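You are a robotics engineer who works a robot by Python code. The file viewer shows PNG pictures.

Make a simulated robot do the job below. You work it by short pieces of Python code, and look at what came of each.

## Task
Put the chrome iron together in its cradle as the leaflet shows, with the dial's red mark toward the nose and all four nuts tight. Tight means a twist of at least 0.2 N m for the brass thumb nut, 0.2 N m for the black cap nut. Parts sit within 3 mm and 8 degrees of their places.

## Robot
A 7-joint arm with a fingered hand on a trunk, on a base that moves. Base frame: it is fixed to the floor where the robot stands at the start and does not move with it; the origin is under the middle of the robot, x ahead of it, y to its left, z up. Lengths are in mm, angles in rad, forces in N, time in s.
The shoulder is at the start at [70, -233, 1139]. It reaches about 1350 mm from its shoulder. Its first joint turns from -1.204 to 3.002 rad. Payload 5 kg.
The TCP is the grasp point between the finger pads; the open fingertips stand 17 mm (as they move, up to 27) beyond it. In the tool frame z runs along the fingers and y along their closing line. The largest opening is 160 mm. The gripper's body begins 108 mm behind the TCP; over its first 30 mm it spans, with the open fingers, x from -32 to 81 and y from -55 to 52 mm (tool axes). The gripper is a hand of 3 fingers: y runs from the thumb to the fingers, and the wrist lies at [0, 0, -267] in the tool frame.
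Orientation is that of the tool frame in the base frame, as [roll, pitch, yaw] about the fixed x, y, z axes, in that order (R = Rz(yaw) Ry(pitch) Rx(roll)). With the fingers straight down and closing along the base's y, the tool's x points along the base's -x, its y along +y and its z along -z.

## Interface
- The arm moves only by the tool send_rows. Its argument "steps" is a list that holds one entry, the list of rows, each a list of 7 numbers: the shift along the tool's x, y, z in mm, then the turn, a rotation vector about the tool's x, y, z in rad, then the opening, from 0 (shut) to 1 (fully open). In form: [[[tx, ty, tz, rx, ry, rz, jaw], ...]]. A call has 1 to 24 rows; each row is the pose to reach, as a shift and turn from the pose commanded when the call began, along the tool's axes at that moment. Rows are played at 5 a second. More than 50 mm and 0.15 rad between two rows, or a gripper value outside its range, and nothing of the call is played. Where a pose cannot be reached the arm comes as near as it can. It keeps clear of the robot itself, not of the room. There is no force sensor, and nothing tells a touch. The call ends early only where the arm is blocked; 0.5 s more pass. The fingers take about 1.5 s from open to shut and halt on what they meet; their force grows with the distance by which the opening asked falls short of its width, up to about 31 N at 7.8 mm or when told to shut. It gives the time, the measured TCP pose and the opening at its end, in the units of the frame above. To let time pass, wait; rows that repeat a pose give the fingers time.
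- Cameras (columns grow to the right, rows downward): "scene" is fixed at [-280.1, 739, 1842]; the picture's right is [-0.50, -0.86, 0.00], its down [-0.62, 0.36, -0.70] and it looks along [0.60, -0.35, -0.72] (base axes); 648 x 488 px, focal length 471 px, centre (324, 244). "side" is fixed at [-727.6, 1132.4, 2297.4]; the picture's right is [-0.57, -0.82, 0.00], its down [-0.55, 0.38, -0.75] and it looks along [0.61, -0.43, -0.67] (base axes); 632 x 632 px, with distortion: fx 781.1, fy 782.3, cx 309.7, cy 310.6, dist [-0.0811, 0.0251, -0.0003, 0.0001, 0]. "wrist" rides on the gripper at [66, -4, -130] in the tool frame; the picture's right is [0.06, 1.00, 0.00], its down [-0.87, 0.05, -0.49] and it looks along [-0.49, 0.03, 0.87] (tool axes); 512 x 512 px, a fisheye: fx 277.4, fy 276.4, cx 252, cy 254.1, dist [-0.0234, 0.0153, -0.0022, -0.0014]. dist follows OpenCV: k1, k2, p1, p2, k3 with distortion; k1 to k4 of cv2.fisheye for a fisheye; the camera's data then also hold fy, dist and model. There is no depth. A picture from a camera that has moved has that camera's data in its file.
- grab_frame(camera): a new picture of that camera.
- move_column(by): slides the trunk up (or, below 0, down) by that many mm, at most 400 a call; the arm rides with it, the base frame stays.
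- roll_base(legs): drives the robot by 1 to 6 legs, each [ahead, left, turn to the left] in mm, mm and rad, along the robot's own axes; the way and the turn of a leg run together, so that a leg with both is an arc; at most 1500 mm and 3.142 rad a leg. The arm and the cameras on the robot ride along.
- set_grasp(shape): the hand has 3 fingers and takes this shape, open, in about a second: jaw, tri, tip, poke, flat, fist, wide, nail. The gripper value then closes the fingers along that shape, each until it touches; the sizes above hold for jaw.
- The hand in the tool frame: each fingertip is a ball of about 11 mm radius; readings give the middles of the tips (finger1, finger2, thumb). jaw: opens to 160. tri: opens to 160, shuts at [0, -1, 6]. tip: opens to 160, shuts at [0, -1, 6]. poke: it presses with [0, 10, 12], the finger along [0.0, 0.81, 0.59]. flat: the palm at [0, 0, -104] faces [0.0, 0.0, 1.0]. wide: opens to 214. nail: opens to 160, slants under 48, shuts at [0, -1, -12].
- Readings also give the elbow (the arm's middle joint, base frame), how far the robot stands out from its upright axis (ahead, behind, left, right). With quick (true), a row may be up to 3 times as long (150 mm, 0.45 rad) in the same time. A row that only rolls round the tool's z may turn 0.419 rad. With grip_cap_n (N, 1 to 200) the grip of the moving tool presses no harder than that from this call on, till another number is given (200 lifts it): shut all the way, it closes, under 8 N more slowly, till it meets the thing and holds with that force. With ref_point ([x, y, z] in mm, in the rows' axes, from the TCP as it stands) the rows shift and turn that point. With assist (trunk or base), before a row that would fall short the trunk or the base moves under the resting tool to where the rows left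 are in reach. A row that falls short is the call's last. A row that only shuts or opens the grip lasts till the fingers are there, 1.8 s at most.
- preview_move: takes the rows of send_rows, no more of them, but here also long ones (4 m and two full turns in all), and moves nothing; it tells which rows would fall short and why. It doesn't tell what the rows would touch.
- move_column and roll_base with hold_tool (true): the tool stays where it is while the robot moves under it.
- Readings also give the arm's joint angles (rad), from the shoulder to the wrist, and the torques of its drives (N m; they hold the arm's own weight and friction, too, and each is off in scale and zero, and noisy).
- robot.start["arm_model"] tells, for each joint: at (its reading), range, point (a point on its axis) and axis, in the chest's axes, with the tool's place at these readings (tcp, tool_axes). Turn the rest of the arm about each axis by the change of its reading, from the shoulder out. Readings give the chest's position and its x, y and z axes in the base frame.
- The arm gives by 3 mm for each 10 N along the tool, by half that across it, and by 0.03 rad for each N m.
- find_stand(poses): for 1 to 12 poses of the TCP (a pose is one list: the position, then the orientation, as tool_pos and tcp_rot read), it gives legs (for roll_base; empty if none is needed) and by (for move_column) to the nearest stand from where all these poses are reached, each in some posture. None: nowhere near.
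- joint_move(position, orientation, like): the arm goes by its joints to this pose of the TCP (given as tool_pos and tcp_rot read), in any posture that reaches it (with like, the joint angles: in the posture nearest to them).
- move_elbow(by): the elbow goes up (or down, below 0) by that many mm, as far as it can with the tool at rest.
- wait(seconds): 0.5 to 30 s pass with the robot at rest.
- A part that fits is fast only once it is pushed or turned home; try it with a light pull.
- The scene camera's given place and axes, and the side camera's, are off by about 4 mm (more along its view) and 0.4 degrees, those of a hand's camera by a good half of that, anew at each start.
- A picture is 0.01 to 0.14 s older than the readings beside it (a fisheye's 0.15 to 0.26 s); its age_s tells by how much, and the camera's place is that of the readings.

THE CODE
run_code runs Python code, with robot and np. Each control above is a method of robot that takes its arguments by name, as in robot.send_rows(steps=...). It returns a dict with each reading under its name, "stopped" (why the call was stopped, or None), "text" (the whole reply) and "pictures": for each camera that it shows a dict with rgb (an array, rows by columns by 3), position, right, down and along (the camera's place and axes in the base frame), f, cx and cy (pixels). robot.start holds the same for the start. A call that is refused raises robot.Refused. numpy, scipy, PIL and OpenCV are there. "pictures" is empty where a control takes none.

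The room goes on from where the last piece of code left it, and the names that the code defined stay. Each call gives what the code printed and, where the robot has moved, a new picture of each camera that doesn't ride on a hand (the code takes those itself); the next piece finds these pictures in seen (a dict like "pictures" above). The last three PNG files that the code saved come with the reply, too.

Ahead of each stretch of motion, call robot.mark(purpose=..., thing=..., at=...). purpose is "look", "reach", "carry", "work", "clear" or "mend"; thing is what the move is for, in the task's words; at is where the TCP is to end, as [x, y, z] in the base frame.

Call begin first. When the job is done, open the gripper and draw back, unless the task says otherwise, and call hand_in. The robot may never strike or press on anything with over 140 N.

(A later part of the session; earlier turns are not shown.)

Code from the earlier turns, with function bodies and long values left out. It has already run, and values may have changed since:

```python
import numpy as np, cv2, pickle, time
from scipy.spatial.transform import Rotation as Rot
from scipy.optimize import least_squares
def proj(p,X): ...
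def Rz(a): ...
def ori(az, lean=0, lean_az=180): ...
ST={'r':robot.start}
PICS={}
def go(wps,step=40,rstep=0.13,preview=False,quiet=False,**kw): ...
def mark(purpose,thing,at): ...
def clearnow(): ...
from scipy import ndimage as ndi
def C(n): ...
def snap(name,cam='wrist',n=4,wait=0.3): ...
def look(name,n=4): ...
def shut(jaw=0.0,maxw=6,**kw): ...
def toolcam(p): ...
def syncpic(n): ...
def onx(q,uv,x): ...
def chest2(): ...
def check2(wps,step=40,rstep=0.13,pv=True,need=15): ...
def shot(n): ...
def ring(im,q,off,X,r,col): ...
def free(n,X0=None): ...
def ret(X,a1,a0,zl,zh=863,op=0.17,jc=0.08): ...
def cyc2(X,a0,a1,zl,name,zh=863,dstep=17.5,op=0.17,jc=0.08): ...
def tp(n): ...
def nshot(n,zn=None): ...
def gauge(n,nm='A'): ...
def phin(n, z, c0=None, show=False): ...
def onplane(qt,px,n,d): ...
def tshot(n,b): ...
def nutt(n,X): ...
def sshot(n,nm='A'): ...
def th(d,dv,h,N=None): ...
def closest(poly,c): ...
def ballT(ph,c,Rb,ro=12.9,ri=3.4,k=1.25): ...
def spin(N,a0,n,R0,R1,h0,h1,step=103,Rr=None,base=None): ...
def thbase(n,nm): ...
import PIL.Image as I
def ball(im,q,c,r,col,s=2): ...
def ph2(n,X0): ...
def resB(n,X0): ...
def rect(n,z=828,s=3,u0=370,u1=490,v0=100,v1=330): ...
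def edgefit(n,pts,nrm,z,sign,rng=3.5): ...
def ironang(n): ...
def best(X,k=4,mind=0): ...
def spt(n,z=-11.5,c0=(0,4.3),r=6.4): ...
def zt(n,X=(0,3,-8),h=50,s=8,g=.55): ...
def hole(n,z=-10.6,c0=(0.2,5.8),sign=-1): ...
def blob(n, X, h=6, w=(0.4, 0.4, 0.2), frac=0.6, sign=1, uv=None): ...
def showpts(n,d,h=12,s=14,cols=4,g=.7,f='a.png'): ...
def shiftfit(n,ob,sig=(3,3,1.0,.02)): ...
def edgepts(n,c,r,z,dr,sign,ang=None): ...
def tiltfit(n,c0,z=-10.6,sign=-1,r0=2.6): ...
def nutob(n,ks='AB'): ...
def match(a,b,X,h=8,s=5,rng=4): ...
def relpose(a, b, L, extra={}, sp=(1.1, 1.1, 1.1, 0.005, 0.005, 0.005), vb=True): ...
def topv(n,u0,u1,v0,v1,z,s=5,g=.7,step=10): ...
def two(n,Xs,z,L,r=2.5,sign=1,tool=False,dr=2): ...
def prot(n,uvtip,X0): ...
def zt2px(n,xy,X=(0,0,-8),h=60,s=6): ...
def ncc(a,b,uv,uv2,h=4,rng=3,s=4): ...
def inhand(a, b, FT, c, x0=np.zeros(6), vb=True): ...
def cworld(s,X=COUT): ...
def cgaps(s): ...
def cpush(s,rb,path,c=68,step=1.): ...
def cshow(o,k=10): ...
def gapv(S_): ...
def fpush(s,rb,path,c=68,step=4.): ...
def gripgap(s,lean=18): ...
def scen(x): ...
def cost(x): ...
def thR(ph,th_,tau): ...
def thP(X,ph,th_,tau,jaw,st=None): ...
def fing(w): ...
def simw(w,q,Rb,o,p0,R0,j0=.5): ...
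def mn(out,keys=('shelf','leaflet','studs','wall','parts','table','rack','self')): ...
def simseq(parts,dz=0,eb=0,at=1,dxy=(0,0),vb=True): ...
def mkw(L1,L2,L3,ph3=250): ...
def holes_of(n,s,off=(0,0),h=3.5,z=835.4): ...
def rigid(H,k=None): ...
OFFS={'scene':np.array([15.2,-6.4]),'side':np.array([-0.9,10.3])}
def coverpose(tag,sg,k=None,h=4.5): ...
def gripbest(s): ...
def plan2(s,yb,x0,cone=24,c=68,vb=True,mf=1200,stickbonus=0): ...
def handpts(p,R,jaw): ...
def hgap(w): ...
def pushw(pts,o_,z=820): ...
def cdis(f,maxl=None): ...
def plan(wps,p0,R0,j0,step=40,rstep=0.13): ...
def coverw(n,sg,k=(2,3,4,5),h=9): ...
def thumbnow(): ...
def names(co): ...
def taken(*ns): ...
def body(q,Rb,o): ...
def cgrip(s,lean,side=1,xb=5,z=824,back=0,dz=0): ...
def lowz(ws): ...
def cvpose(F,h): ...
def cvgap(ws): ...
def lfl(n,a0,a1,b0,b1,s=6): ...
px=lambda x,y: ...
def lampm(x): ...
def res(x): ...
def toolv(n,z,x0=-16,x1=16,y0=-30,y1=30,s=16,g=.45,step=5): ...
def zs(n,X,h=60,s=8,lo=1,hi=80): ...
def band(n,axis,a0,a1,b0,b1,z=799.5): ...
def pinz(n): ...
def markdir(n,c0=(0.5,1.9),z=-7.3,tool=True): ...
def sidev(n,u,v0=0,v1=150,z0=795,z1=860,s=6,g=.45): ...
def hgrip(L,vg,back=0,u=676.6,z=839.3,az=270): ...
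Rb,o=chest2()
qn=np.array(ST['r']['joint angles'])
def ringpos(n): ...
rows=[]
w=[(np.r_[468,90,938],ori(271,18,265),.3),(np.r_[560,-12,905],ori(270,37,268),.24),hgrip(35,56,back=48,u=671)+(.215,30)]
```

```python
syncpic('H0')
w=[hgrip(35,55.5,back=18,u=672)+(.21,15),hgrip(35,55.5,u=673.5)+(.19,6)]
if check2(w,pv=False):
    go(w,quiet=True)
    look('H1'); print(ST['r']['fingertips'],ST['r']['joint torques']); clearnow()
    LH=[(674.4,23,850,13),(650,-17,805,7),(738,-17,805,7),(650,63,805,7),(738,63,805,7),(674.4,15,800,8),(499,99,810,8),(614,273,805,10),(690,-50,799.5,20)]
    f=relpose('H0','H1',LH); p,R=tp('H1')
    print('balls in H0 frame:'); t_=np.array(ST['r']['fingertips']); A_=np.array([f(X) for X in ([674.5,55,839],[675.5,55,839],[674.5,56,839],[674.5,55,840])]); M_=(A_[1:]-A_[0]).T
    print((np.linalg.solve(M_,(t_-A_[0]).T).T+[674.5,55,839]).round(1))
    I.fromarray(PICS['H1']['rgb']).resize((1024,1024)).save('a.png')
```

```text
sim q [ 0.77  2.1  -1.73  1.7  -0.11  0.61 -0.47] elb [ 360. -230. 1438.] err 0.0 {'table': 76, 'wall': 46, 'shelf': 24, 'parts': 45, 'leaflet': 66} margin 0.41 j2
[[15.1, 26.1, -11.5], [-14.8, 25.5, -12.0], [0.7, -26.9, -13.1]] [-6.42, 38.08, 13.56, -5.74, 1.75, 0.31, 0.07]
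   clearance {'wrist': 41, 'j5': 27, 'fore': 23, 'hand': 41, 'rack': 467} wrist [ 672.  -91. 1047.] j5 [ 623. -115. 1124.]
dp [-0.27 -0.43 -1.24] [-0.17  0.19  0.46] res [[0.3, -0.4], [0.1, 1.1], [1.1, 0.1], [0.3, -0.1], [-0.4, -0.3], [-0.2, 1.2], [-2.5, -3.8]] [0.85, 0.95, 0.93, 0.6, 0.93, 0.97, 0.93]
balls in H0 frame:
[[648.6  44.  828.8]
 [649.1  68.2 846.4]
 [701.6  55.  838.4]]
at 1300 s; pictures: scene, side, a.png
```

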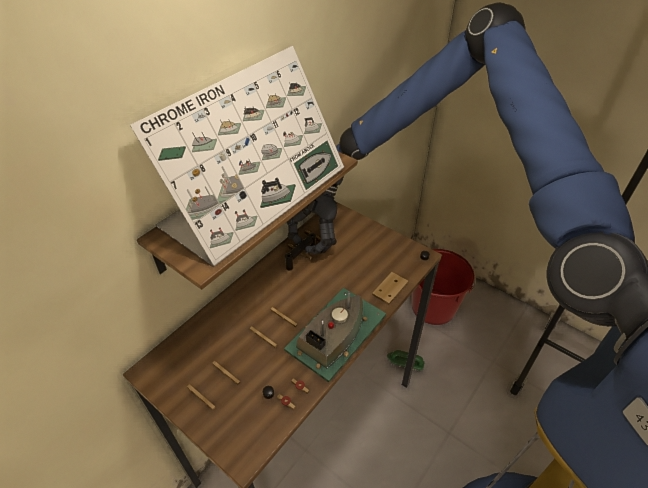

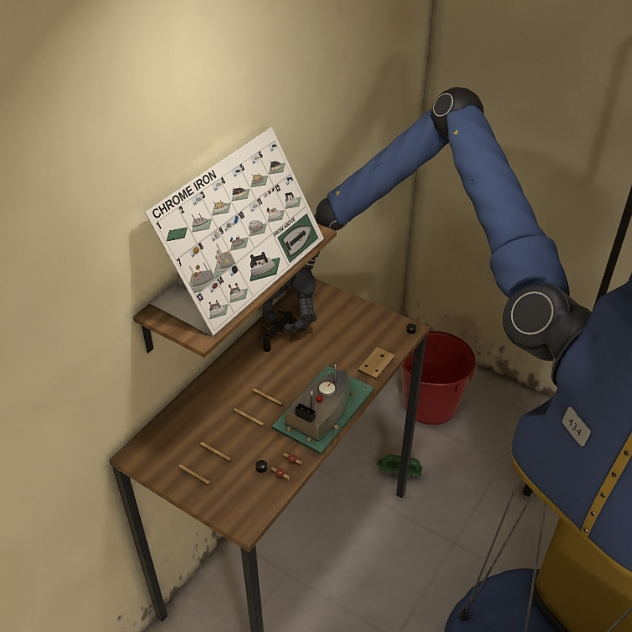

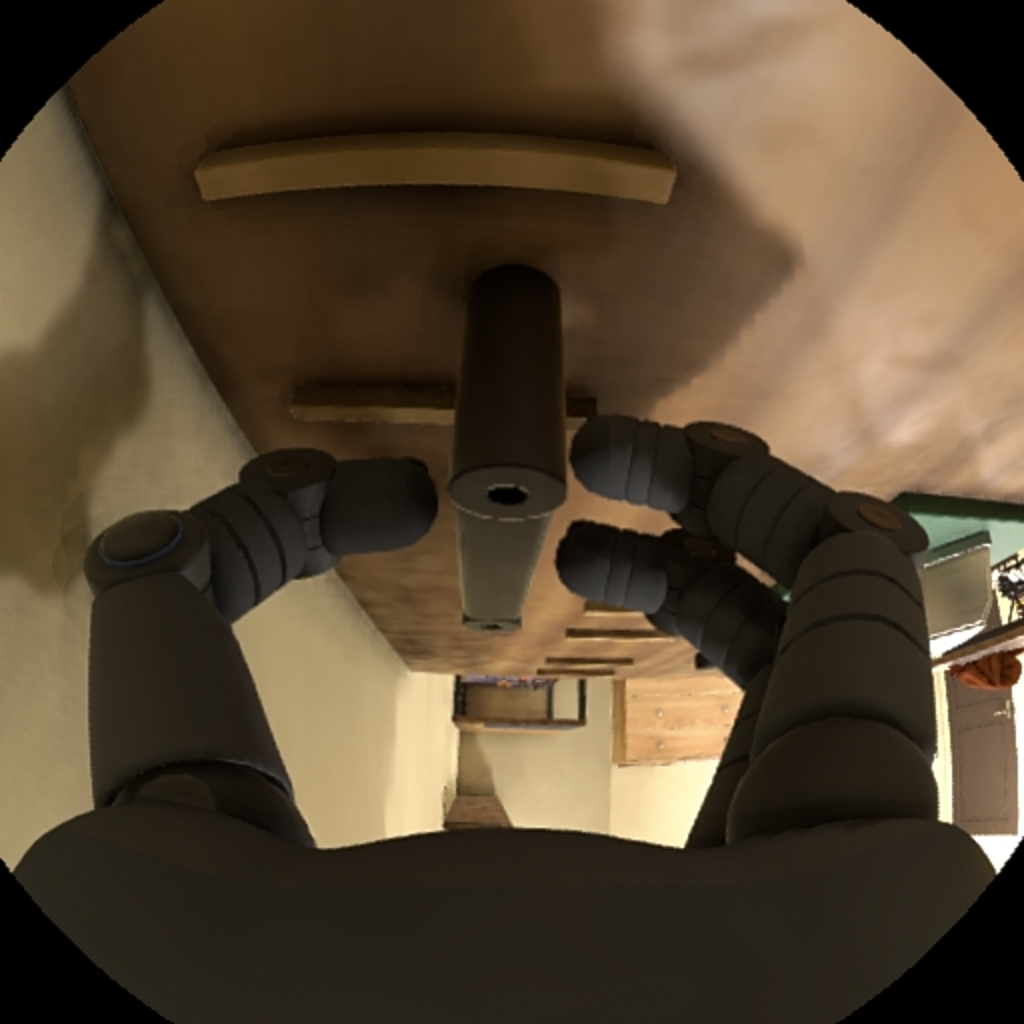

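```python
go([(ST['cp']+[0,0,1.3],ST['cR'],.165)],quiet=True)
shut(0.0,grip_cap_n=14)
look('H2')
mark('carry','handle',[428,206,886])
go([(ST['cp']+[-2,-9,16],ST['cR'],0.,6)],quiet=True)
look('H3'); print(ST['r']['fingertips'],ST['r']['joint torques'])
I.fromarray(np.hstack([zt(n,(10,0,-10),h=100,s=3,g=.45) for n in ('H1','H2','H3')])).save('a.png')
```

```text
shut [16.8, 16.8] [[14.5, 16.3, -11.9], [-14.5, 18.2, -12.0], [0.0, -20.5, -14.2]] tq [-6.23, 38.85, 12.89, -5.64, 1.76, 0.42, 0.06]
[[15.5, 17.1, -13.3], [-14.5, 18.2, -12.0], [0.0, -20.5, -14.2]] [-6.67, 38.22, 12.96, -6.27, 1.78, 0.32, 0.2]
at 1304 s; pictures: scene, side, a.png
```

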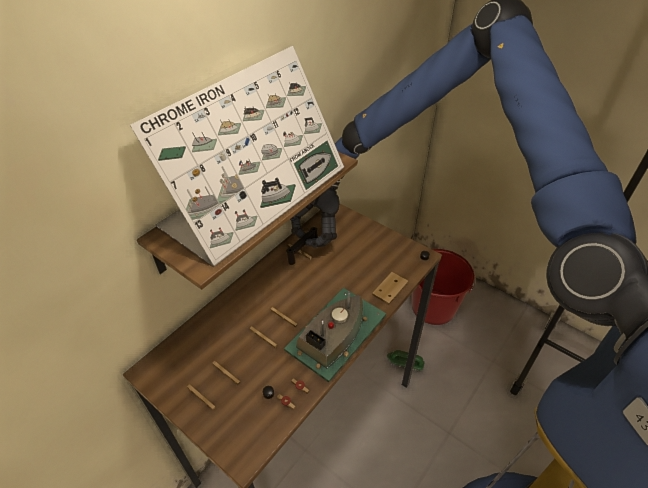

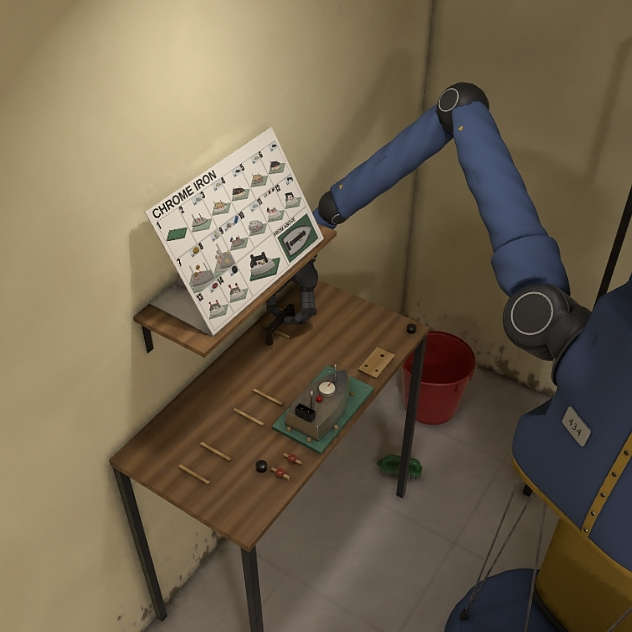

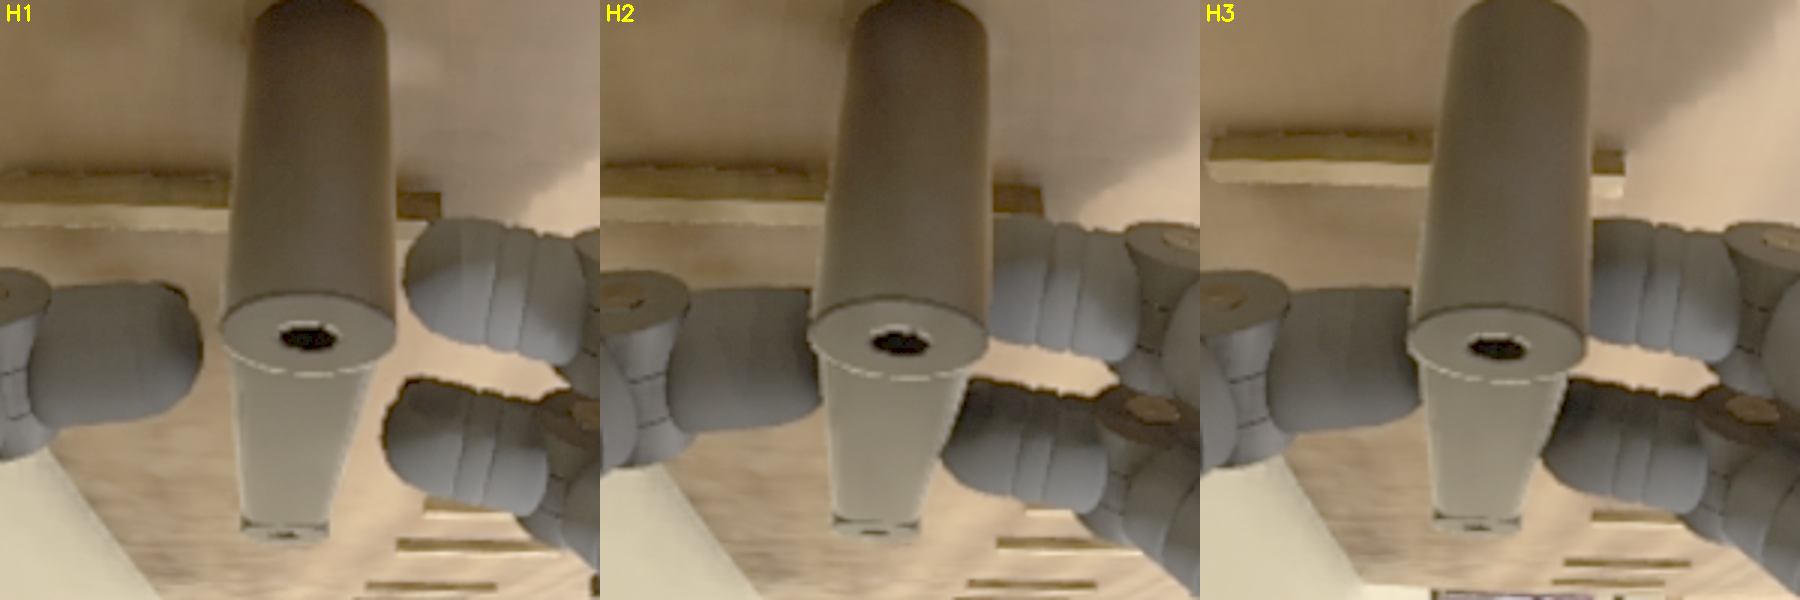

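```python
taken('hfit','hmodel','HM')
def hmodel(cam_h,r=10.4,Hh=50.5):
    # points and outward normals in the handle's frame (origin: near post's foot, x to the far post, z up)
    Pm=[];Nm=[]
    def arc_(c,z,angs,r_=r):
        for a in np.radians(angs): n=np.array([np.cos(a),np.sin(a),0]); Pm.append(np.array([c,0,z])+r_*n); Nm.append(np.array([-np.sin(a),np.cos(a),0]))
    arc_(0,Hh,np.arange(60,301,12)); arc_(0,0,np.arange(110,251,8)); arc_(106,Hh,np.r_[np.arange(-85,86,12)])
    d=np.hypot(*cam_h[:2]); a0=np.arctan2(cam_h[1],cam_h[0]); da=np.arccos(r/d)
    for a in (a0+da,a0-da):
        for z in np.r_[3:27:3,44:50:2]: Pm.append(np.array([r*np.cos(a),r*np.sin(a),z])); Nm.append(np.array([0,0,1.]))
    return np.array(Pm),np.array(Nm)
def hfit(n,t,R,vb=True,rng=(2.5,1.5,1.2),sv=None):
    qt=toolcam(PICS[n]); g=np.log(PICS[n]['rgb'].astype(float).mean(2)+6); t=np.array(t,float); R=np.array(R)
    pj=lambda X:np.array([np.ravel(proj(qt,x)) for x in X])
    for k in rng:
        Pm,Tm=hmodel(R.T@(qt['position']-t)); u=pj(t+Pm@R.T); tg=pj(t+(Pm+.1*Tm)@R.T)-u; nn=np.c_[-tg[:,1],tg[:,0]]; nn/=np.linalg.norm(nn,axis=1)[:,None]
        s=np.arange(-k,k+.01,.1); Q=u[:,None]+s[None,:,None]*nn[:,None]; f_=lambda d:ndi.map_coordinates(g,[Q[...,1]+d*nn[:,None,1],Q[...,0]+d*nn[:,None,0]],order=3)
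        gr=np.abs(f_(.6)-f_(-.6)); j=gr.argmax(1); ok=(gr.max(1)>.06)&(j>0)&(j<len(s)-1); E=u+s[j][:,None]*nn
        c=np.array([30,0,40.])
        def T_(x): R2=R@Rot.from_rotvec(x[3:]).as_matrix(); return t+R@c-R2@c+x[:3],R2
        def res(x):
            t2,R2=T_(x); return np.r_[((pj(t2+Pm[ok]@R2.T)-E[ok])*nn[ok]).sum(1)/.3,x[:3]/3,x[3:]/.08]
        r_=least_squares(res,np.zeros(6),loss='soft_l1',x_scale=[1,1,1,.02,.02,.02]); t,R=T_(r_.x)
    if sv:
        im=zt(n,(10,0,-10),h=110,s=5,g=.45); u0=np.round(np.ravel(proj(qt,np.array([10,0,-10.]))))-110
        for a in pj(t+Pm@R.T): cv2.circle(im,tuple(((a-u0+.5)*5).astype(int)),1,(0,255,0),-1)
        for a in E[ok]: cv2.circle(im,tuple(((a-u0+.5)*5).astype(int)),1,(255,0,0),-1)
        I.fromarray(im).save(sv)
    if vb:
        p,Rt=tp(n); Rw=Rt@R; print(n,'n',ok.sum(),'rms %.2f'%(r_.fun[:-6].std()*.3),'foot',t.round(2),'far foot',(t+106*R[:,0]).round(2),'| world foot',(p+Rt@t).round(1),'yaw %.2f pitch(up) %.2f roll(top to +u) %.2f'%(np.degrees(np.arctan2(Rw[1,0],Rw[0,0])),np.degrees(Rw[2,0]),np.degrees(Rw[0,2])))
    return t,R
HM={}
for n in ('H0','H1'):
    p,R=tp(n); t0=R.T@(np.array([674.4,22.8,799.5])-p); R0=R.T@Rz(90); HM[n]=hfit(n,t0,R0,rng=(4,2.5,1.5,1.2),sv='a.png' if n=='H1' else None)
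HM['H2']=hfit('H2',*HM['H1'],rng=(4,2.5,1.5,1.2)); HM['H3']=hfit('H3',*HM['H2'],rng=(4,2.5,1.5,1.2),sv='b.png')
```

```text
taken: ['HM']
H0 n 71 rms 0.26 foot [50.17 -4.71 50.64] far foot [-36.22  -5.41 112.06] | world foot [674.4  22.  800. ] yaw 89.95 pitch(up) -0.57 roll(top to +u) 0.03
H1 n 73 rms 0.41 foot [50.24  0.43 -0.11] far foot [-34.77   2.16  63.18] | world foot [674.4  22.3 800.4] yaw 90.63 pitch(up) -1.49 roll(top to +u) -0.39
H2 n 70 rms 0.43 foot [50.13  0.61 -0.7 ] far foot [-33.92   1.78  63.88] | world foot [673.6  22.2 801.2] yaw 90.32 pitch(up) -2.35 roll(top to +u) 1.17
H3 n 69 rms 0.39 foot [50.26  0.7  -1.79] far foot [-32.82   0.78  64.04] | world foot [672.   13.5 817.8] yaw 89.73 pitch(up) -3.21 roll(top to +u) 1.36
at 1304 s; pictures: a.png, b.png
```

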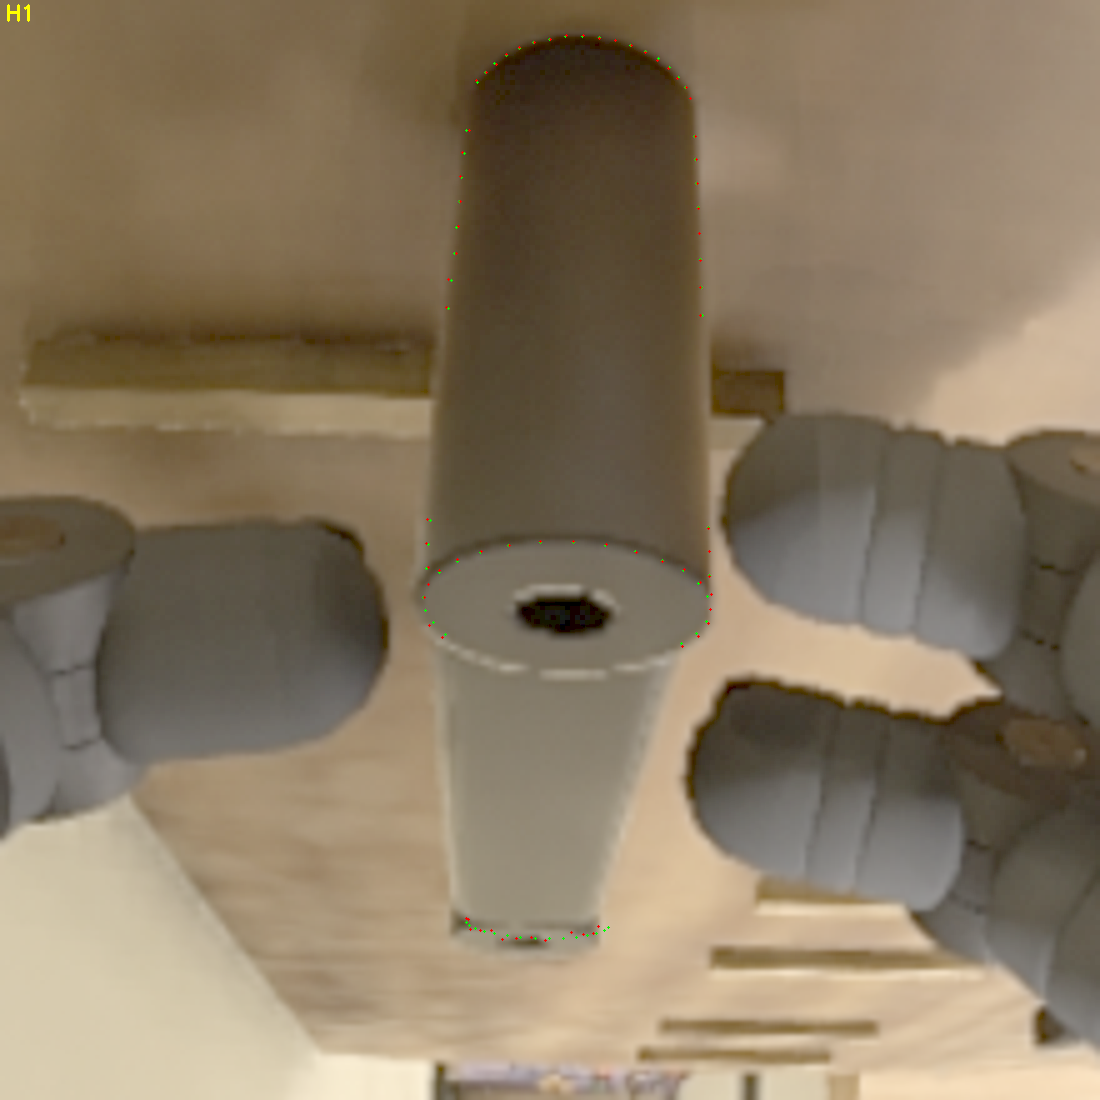

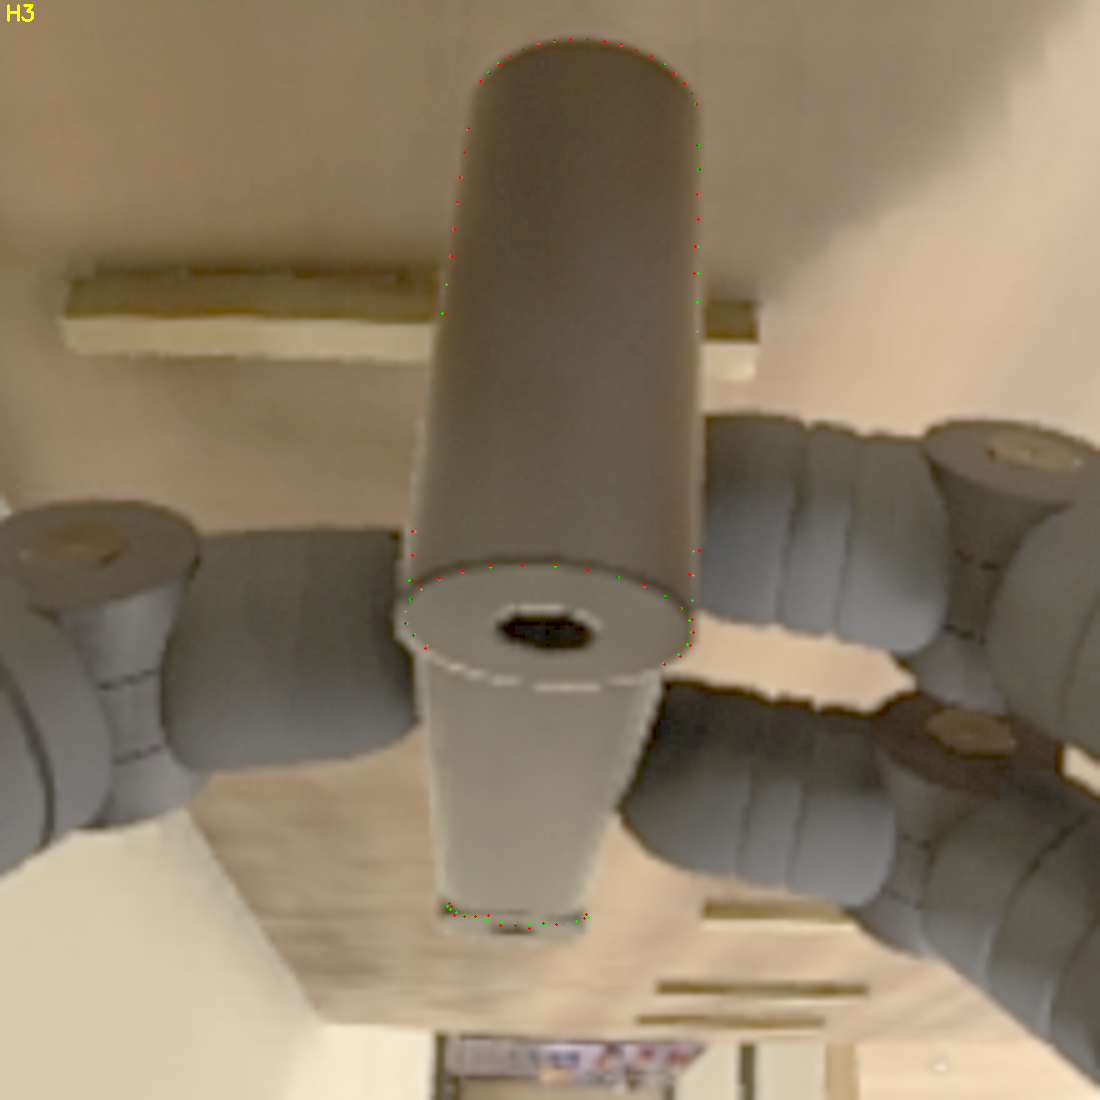

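```python
def hfit2(n,t,R,vb=True,rng=(2.5,1.5,1.2),cal_=None):
    qt=toolcam(PICS[n]); g=np.log(PICS[n]['rgb'].astype(float).mean(2)+6); t=np.array(t,float); R=np.array(R)
    pj=lambda X:np.array([np.ravel(proj(qt,x)) for x in X]); Hp=np.array([[0,0,50.5],[106,0,50.5]])
    u=pj(t+Hp@R.T); 
    ub=np.array([blob(n,[0,0,0],h=9,sign=-1,uv=u[0],frac=.5),farblob(n,u[1])])-(0 if cal_ is None else cal_)
    for k in rng:
        Pm,Tm=hmodel(R.T@(qt['position']-t)); m=Pm[:,0]<50; Pm,Tm=Pm[m],Tm[m]; u=pj(t+Pm@R.T); tg=pj(t+(Pm+.1*Tm)@R.T)-u; nn=np.c_[-tg[:,1],tg[:,0]]; nn/=np.linalg.norm(nn,axis=1)[:,None]
        s=np.arange(-k,k+.01,.1); Q=u[:,None]+s[None,:,None]*nn[:,None]; f_=lambda d:ndi.map_coordinates(g,[Q[...,1]+d*nn[:,None,1],Q[...,0]+d*nn[:,None,0]],order=3)
        gr=np.abs(f_(.6)-f_(-.6)); j=gr.argmax(1); ok=(gr.max(1)>.06)&(j>0)&(j<len(s)-1); E=u+s[j][:,None]*nn; c=np.array([30,0,40.])
        def T_(x): R2=R@Rot.from_rotvec(x[3:]).as_matrix(); return t+R@c-R2@c+x[:3],R2
        def res(x):
            t2,R2=T_(x); return np.r_[((pj(t2+Pm[ok]@R2.T)-E[ok])*nn[ok]).sum(1)/.5,((pj(t2+Hp@R2.T)-ub)/np.array([[.2,.6],[.15,.15]])).ravel(),x[:3]/3,x[3:]/.08]
        r_=least_squares(res,np.zeros(6),loss='soft_l1',f_scale=1.5,x_scale=[1,1,1,.02,.02,.02]); t,R=T_(r_.x)
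    if vb:
        p,Rt=tp(n); Rw=Rt@R; print(n,'n',ok.sum(),'blob res',r_.fun[-10:-6].round(1),'foot',t.round(2),'far foot',(t+106*R[:,0]).round(2),'| world foot',(p+Rt@t).round(1),'yaw %.2f pitch(up) %.2f roll(top to +u) %.2f'%(np.degrees(np.arctan2(Rw[1,0],Rw[0,0])),np.degrees(Rw[2,0]),np.degrees(Rw[0,2])))
    return t,R
def farblob(n,u):
    im=PICS[n]['rgb'].astype(float).mean(2); u=np.array(u,float)
    ga,gb=np.meshgrid(np.arange(-5,5.01,.25),np.arange(-3,3.01,.25)); sm=lambda d:ndi.map_coordinates(ndi.gaussian_filter(im,(0.1,1.6)),[u[1]+gb+d,u[0]+ga],order=3)
    v=sm(0)-.5*(sm(1.6)+sm(-1.6)); v[np.abs(ga)>4]=0; j=np.unravel_index(v.argmin(),v.shape); u=u+[ga[j],gb[j]]
    a=np.arange(-7,7.01,.25); pr=ndi.map_coordinates(im,[u[1]+a*.06,u[0]+a],order=3); wt=np.clip((pr.min()+np.median(pr[np.abs(a)>5]))/2-pr,0,None)+np.clip(np.median(pr[np.abs(a)>5])-pr,0,None)*.3*(abs(a)<5); return u+[(wt*a).sum()/wt.sum(),0]
p,R=tp('H0'); HM['H0']=hfit2('H0',R.T@(np.array([674.4,22.5,799.5])-p),R.T@Rz(90))
p,R=tp('H1'); HM['H1']=hfit2('H1',R.T@(np.array([674.4,22.5,799.5])-p),R.T@Rz(90),rng=(4,2.5,1.5,1.2))
for a,b in (('H2','H1'),('H3','H2')): HM[a]=hfit2(a,*HM[b],rng=(4,2.5,1.5,1.2))
def hpose(foot,yaw,HMn,pitch=0.8):
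    t,R=HMn; Rw=Rz(yaw)@Rot.from_rotvec([0,-np.radians(pitch),0]).as_matrix(); Rt=Rw@R.T; return np.array(foot,float)-Rt@t,Rt
syncpic('H3')
wH=[hpose((600,-8,860),90,HM['H3'])+(0.,),hpose((490,20,915),90,HM['H3'])+(0.,),hpose((440,90,945),90.3,HM['H3'])+(0.,),hpose((428.5,173.5,945),90.6,HM['H3'])+(0.,)]
print([w[0].round() for w in wH]); print(check2(wH+[hpose((428.5,173.5,856),90.6,HM['H3'])+(0.,)],step=30))
```

```text
H0 n 56 blob res [-1.4 -0.6  0.  -0. ] foot [50.16 -4.73 50.32] far foot [-36.36  -5.58 111.55] | world foot [674.4  21.8 800.2] yaw 89.88 pitch(up) -0.45 roll(top to +u) -0.07
H1 n 58 blob res [ 0.6 -0.8  0.  -0.3] foot [50.12  0.39 -1.39] far foot [-36.25   0.95  60.06] | world foot [674.4  21.7 801.6] yaw 90.00 pitch(up) -0.25 roll(top to +u) -0.21
H2 n 53 blob res [-0.8 -0.9  0.  -0.5] foot [49.99  0.53 -2.  ] far foot [-35.61  -0.95  60.49] | world foot [673.6  21.5 802.3] yaw 88.89 pitch(up) -0.95 roll(top to +u) 0.95
H3 n 54 blob res [-2.6 -0.6  0.  -0. ] foot [50.19  0.68 -3.06] far foot [-34.29   0.41  60.97] | world foot [672.   12.9 818.9] yaw 89.55 pitch(up) -1.98 roll(top to +u) 1.55
[array([600.,  33., 888.]), array([490.,  61., 943.]), array([440., 131., 973.]), array([428., 215., 973.])]
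sim q [ 0.72  2.26 -1.64  2.34 -0.06  0.15 -0.4 ] elb [ 302. -246. 1503.] err 0.0 {'wall': 63, 'shelf': 23, 'studs': 32, 'parts': 72, 'leaflet': 61} margin 0.07 j2
18 rows: every row is in reach
True
at 1304 s; pictures: scene, side
```

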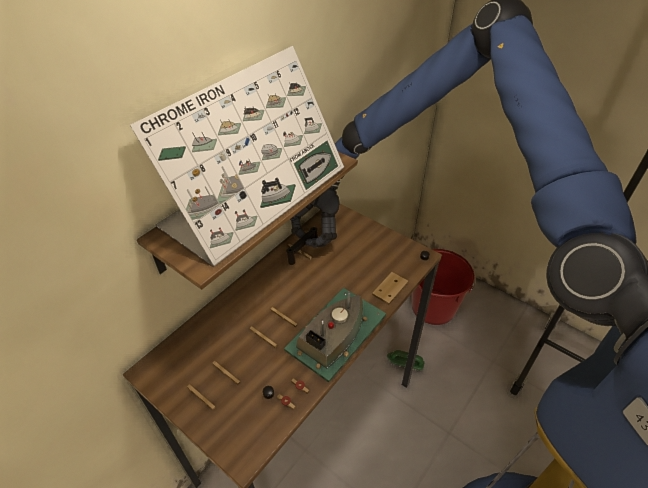

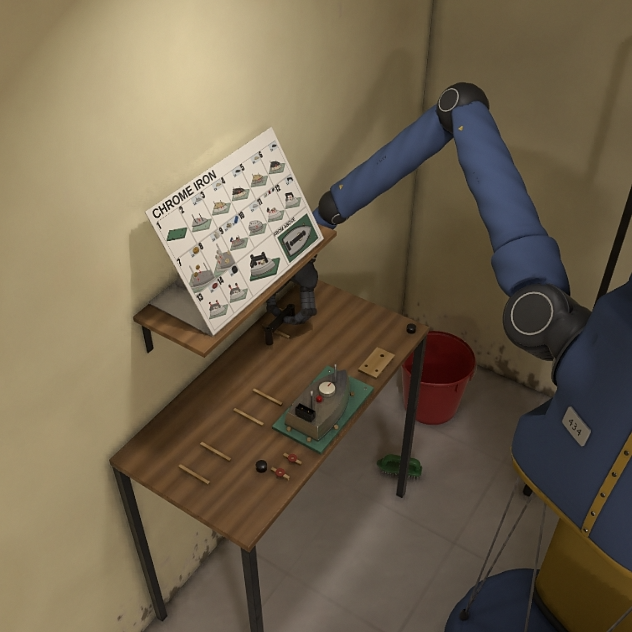

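```python
go(wH,step=30)
look('H4'); print(ST['r']['fingertips'])
HM['H4']=hfit2('H4',*HM['H3'],rng=(4,2.5,1.5,1.2))
I.fromarray(PICS['H4']['rgb']).resize((1024,1024)).save('a.png')
I.fromarray(topv('H4',416,440,160,184,920,s=30,step=4,g=.8)).save('b.png')
```

```text
t 1307.9 p [426.07 213.58 973.8 ] az 272.11 z [0.008, 0.614, -0.79] open 11.3 stop None
   q [0.709, 2.405, -1.485, 2.391, -0.129, 0.258, -0.305] elb [ 235. -250. 1570.] chest z 1267.9 tq [-9.19, 29.77, 11.29, -3.0, 2.29, 0.25, 0.17]
   meas-cmd [-1.74 -1.37  0.34] [-0.13  0.33  0.31]
[[14.4, 11.8, -12.7], [-15.2, 17.8, -11.0], [-0.7, -18.4, -13.4]]
H4 n 22 blob res [22.4  8.7  0.  -0.2] foot [49.22  0.89 -2.8 ] far foot [-34.83  -1.75  61.74] | world foot [426.9 173.4 945.5] yaw 89.59 pitch(up) 0.41 roll(top to +u) 0.82
at 1308 s; pictures: scene, side, a.png, b.png
```

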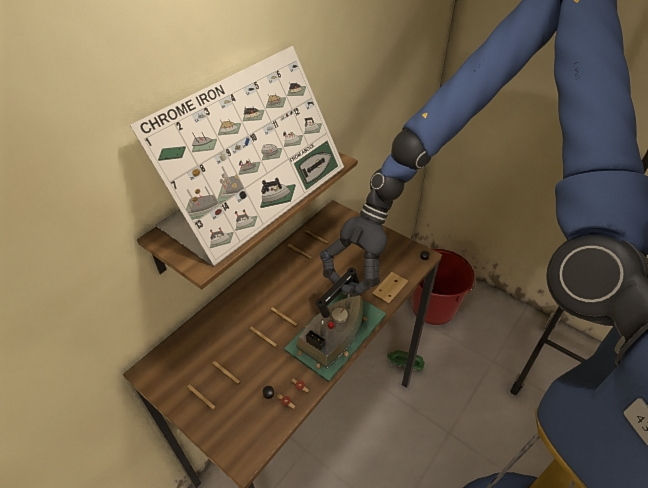

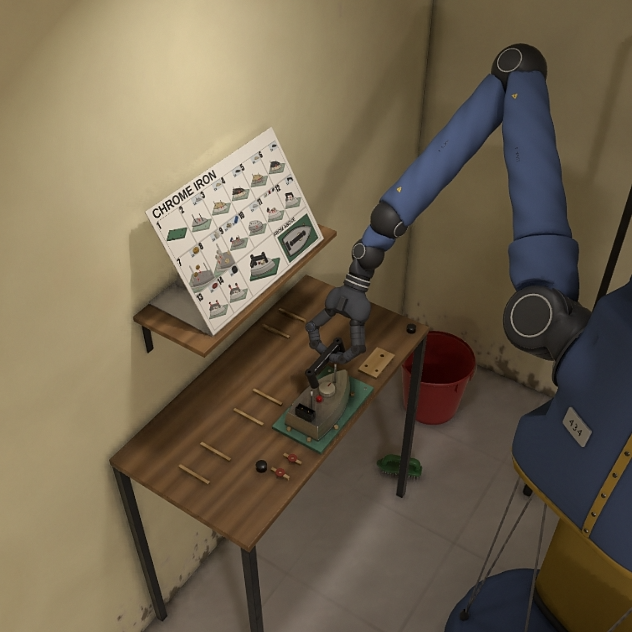

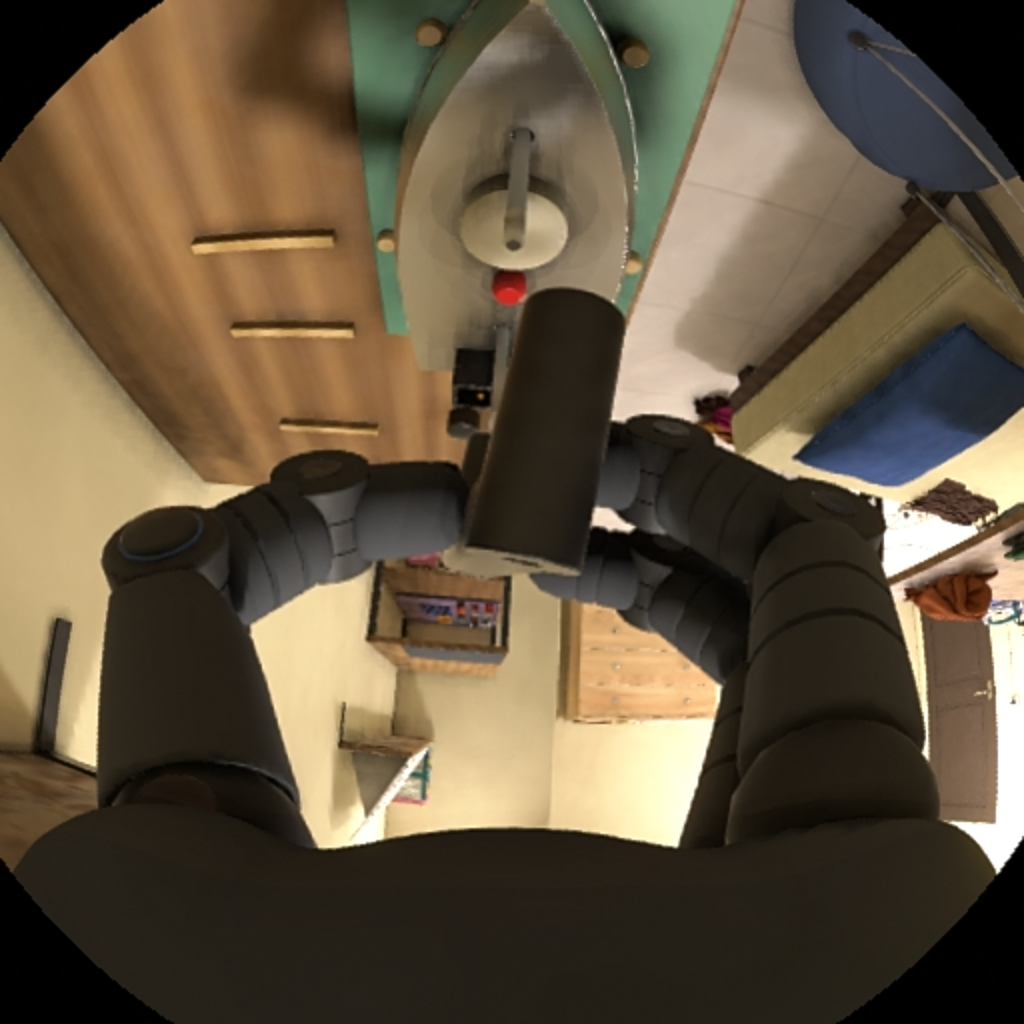

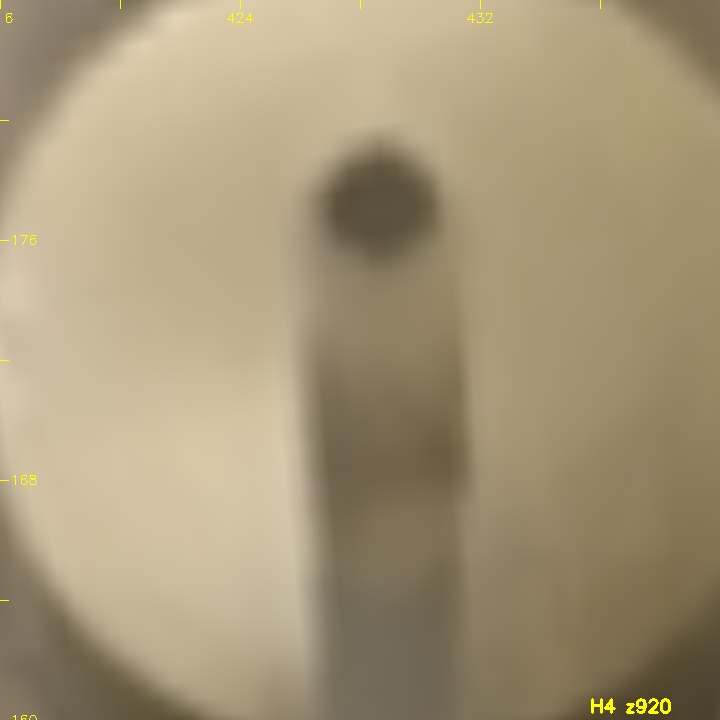

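```python
I.fromarray(zt('H4',(10,0,-10),h=110,s=5,g=.45)).save('a.png')
qt=toolcam(PICS['H4']); u0=np.round(np.ravel(proj(qt,np.array([10,0,-10.]))))-110; print(u0)
snap('H4s','scene',n=8,wait=0); snap('H4d','side',n=8,wait=0); ims=[]
for n,off in (('H4s',-OFFS['scene']*.7),('H4d',-OFFS['side']*.7)):
    u=np.ravel(proj(C(n),np.r_[np.array([427,225])+off,935.])); im=np.array(I.fromarray(PICS[n]['rgb']).crop((u[0]-45,u[1]-45,u[0]+45,u[1]+45)).resize((720,720),I.BICUBIC)); ims.append((255*(im/255.)**.5).astype(np.uint8))
I.fromarray(np.hstack(ims)).save('c.png')
```

```text
[141. 125.]
at 1308 s; pictures: a.png, c.png
```

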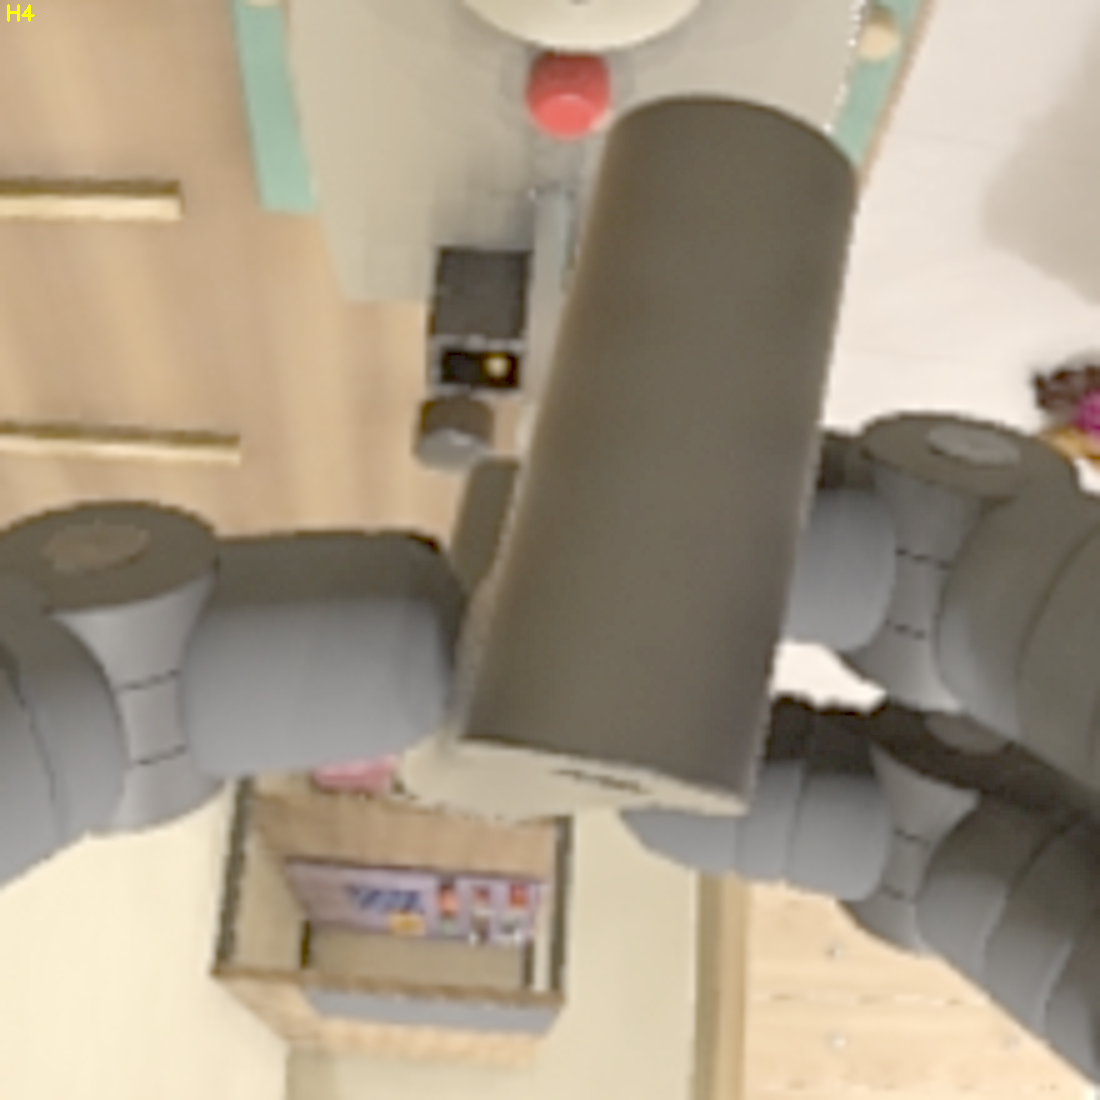

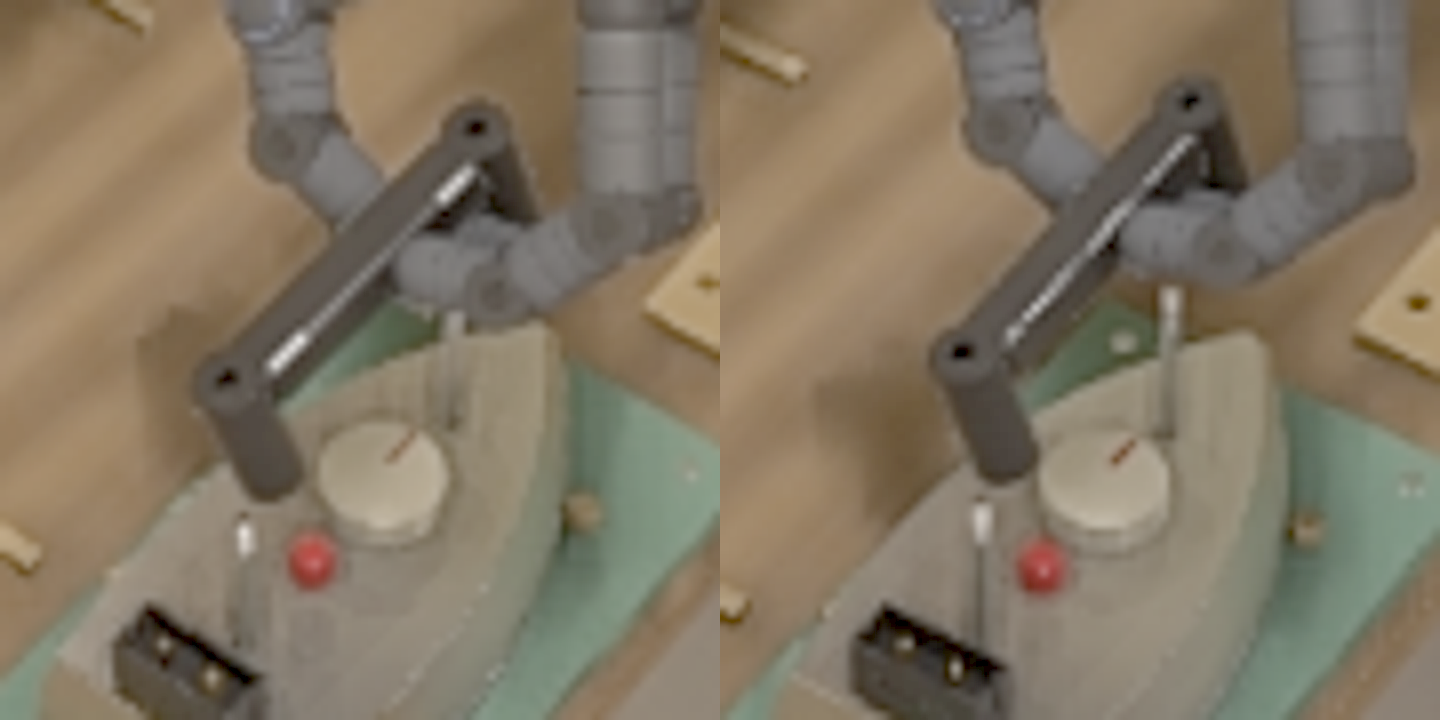

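```python
px5=lambda x,y:u0+(np.array([x,y])+.5)/5-.5
def hsil(t,R,c,qt):
    a=np.linspace(0,2*np.pi,48,endpoint=False); X=np.array([[c+10.5*np.cos(k),10.5*np.sin(k),z] for k in a for z in (0,50.5)]); return cv2.convexHull((np.array([np.ravel(proj(qt,t+R@x)) for x in X])*50).astype(np.float32))
def hman(n,t,R,near,far,pts3,ext=()):
    qt=toolcam(PICS[n]); c=np.array([30,0,40.])
    def T_(x): R2=R@Rot.from_rotvec(x[3:]).as_matrix(); return t+R@c-R2@c+x[:3],R2
    def res(x):
        t2,R2=T_(x); h0,h1=hsil(t2,R2,0,qt),hsil(t2,R2,106,qt); d=lambda h,p:cv2.pointPolygonTest(h,tuple(map(float,p*50)),True)/50
        return np.r_[[d(h0,p)/.4 for p in near],[d(h1,p)/.4 for p in far],np.concatenate([(np.ravel(proj(qt,t2+R2@np.array(X)))-u)/.4 for X,u in pts3])]
    r_=least_squares(res,[0,0,-3,0,.2,0],diff_step=None,x_scale=[1,1,1,.02,.02,.02],jac=lambda x:np.array([(res(x+np.eye(6)[i]*(.2 if i<3 else .004))-res(x-np.eye(6)[i]*(.2 if i<3 else .004)))/(2*(.2 if i<3 else .004)) for i in range(6)]).T)
    t,R=T_(r_.x); p,Rt=tp(n); Rw=Rt@R
    print(r_.fun.round(1)); print('foot',t.round(1),'world feet',(p+Rt@t).round(1),(p+Rt@(t+106*R[:,0])).round(1),'yaw %.1f pitch(up) %.1f roll %.1f'%(np.degrees(np.arctan2(Rw[1,0],Rw[0,0])),np.degrees(np.arcsin(Rw[2,0])),np.degrees(np.arcsin(Rw[2,1]))))
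    return t,R
near=[px5(*a) for a in ((612,130),(650,101),(705,94),(770,108),(825,137),(857,178),(835,340),(806,520),(775,680),(750,800),(575,275),(535,440),(500,580))]
far=[px5(*a) for a in ((470,480),(457,540),(485,460),(510,459))]
HM['H4']=hman('H4',*HM['H3'],near,far,[((0,0,50.5),px5(602,779))])
t,R=HM['H4']; print('balls in handle frame',((np.array(ST['r']['fingertips'])-t)@R).round(1))
im=zt('H4',(10,0,-10),h=110,s=5,g=.45)
for c in (0,106): cv2.polylines(im,[((hsil(t,R,c,qt)[:,0]/50-u0+.5)*5).astype(np.int32)],True,(0,255,0),1)
I.fromarray(im).save('a.png')
```

```text
[ 0.6 -0.7 -1.1  0.5  1.6  1.6 -0.7 -2.5 -1.5  0.1  0.1 -0.2 -0.9 -0.3  0.4 -0.2 -0.2  1.3  0.8]
foot [ 49.2  12.6 -17.2] world feet [415.1 164.4 956.5] [426.8 266.4 930.4] yaw 83.4 pitch(up) -14.3 roll 6.4
balls in handle frame [[ 24.7   6.5  24.1]
 [ 43.2  18.5  44.8]
 [ 36.9 -19.9  41.4]]
at 1308 s; pictures: a.png
```

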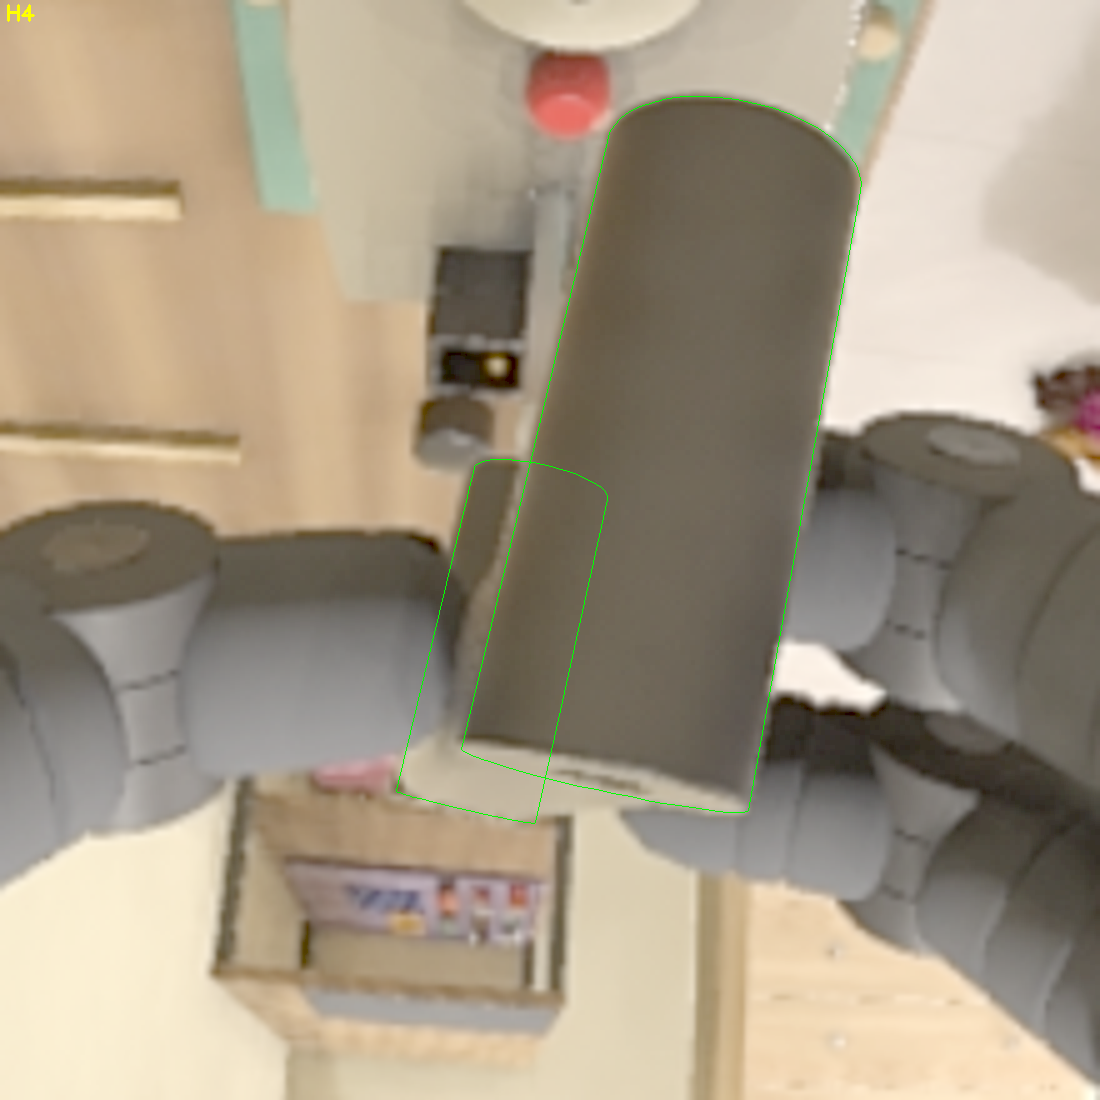

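```python
syncpic('H4'); HMa=HM['H4']
wS=[hpose((445,110,962),87,HMa,-9)+(0.,),hpose((472,0,905),90,HMa,-2)+(0.,),hpose((475,-45,822),90,HMa,0)+(0.,)]
print([w[0].round() for w in wS],wS[-1][1][:,2].round(2))
if check2(wS+[hpose((475,-45,799.5),90,HMa,0)+(0.,)],step=35):
    mark('mend','handle',hpose((475,-45,799.5),90,HMa,0)[0])
    go(wS,step=35)
    look('H5'); print(ST['r']['fingertips'])
    I.fromarray(zt('H5',(10,0,-10),h=110,s=5,g=.45)).save('a.png')
```

```text
[array([450., 159., 984.]), array([474.,  46., 933.]), array([477.,  -0., 851.])] [ 0.01  0.79 -0.62]
sim q [ 1.04  2.34 -2.18  1.94  0.16  0.69 -0.85] elb [ 226. -333. 1432.] err 0.0 {'table': 38, 'shelf': 67, 'parts': 64, 'leaflet': 77} margin 0.09 j2
10 rows: every row is in reach
t 1311.3 p [477.25  -1.81 852.4 ] az 289.30 z [0.015, 0.786, -0.619] open 11.0 stop None
   q [1.005, 2.375, -2.133, 1.972, 0.154, 0.698, -0.845] elb [ 210. -327. 1456.] chest z 1267.7 tq [-21.24, 24.22, 10.47, -1.81, 2.29, 0.76, 0.05]
   meas-cmd [ 0.07 -1.65  1.01] [-0.16 -0.27 -0.1 ]
[[14.4, 11.8, -12.7], [-15.2, 17.8, -11.0], [-0.7, -18.4, -13.4]]
at 1312 s; pictures: scene, side, a.png
```

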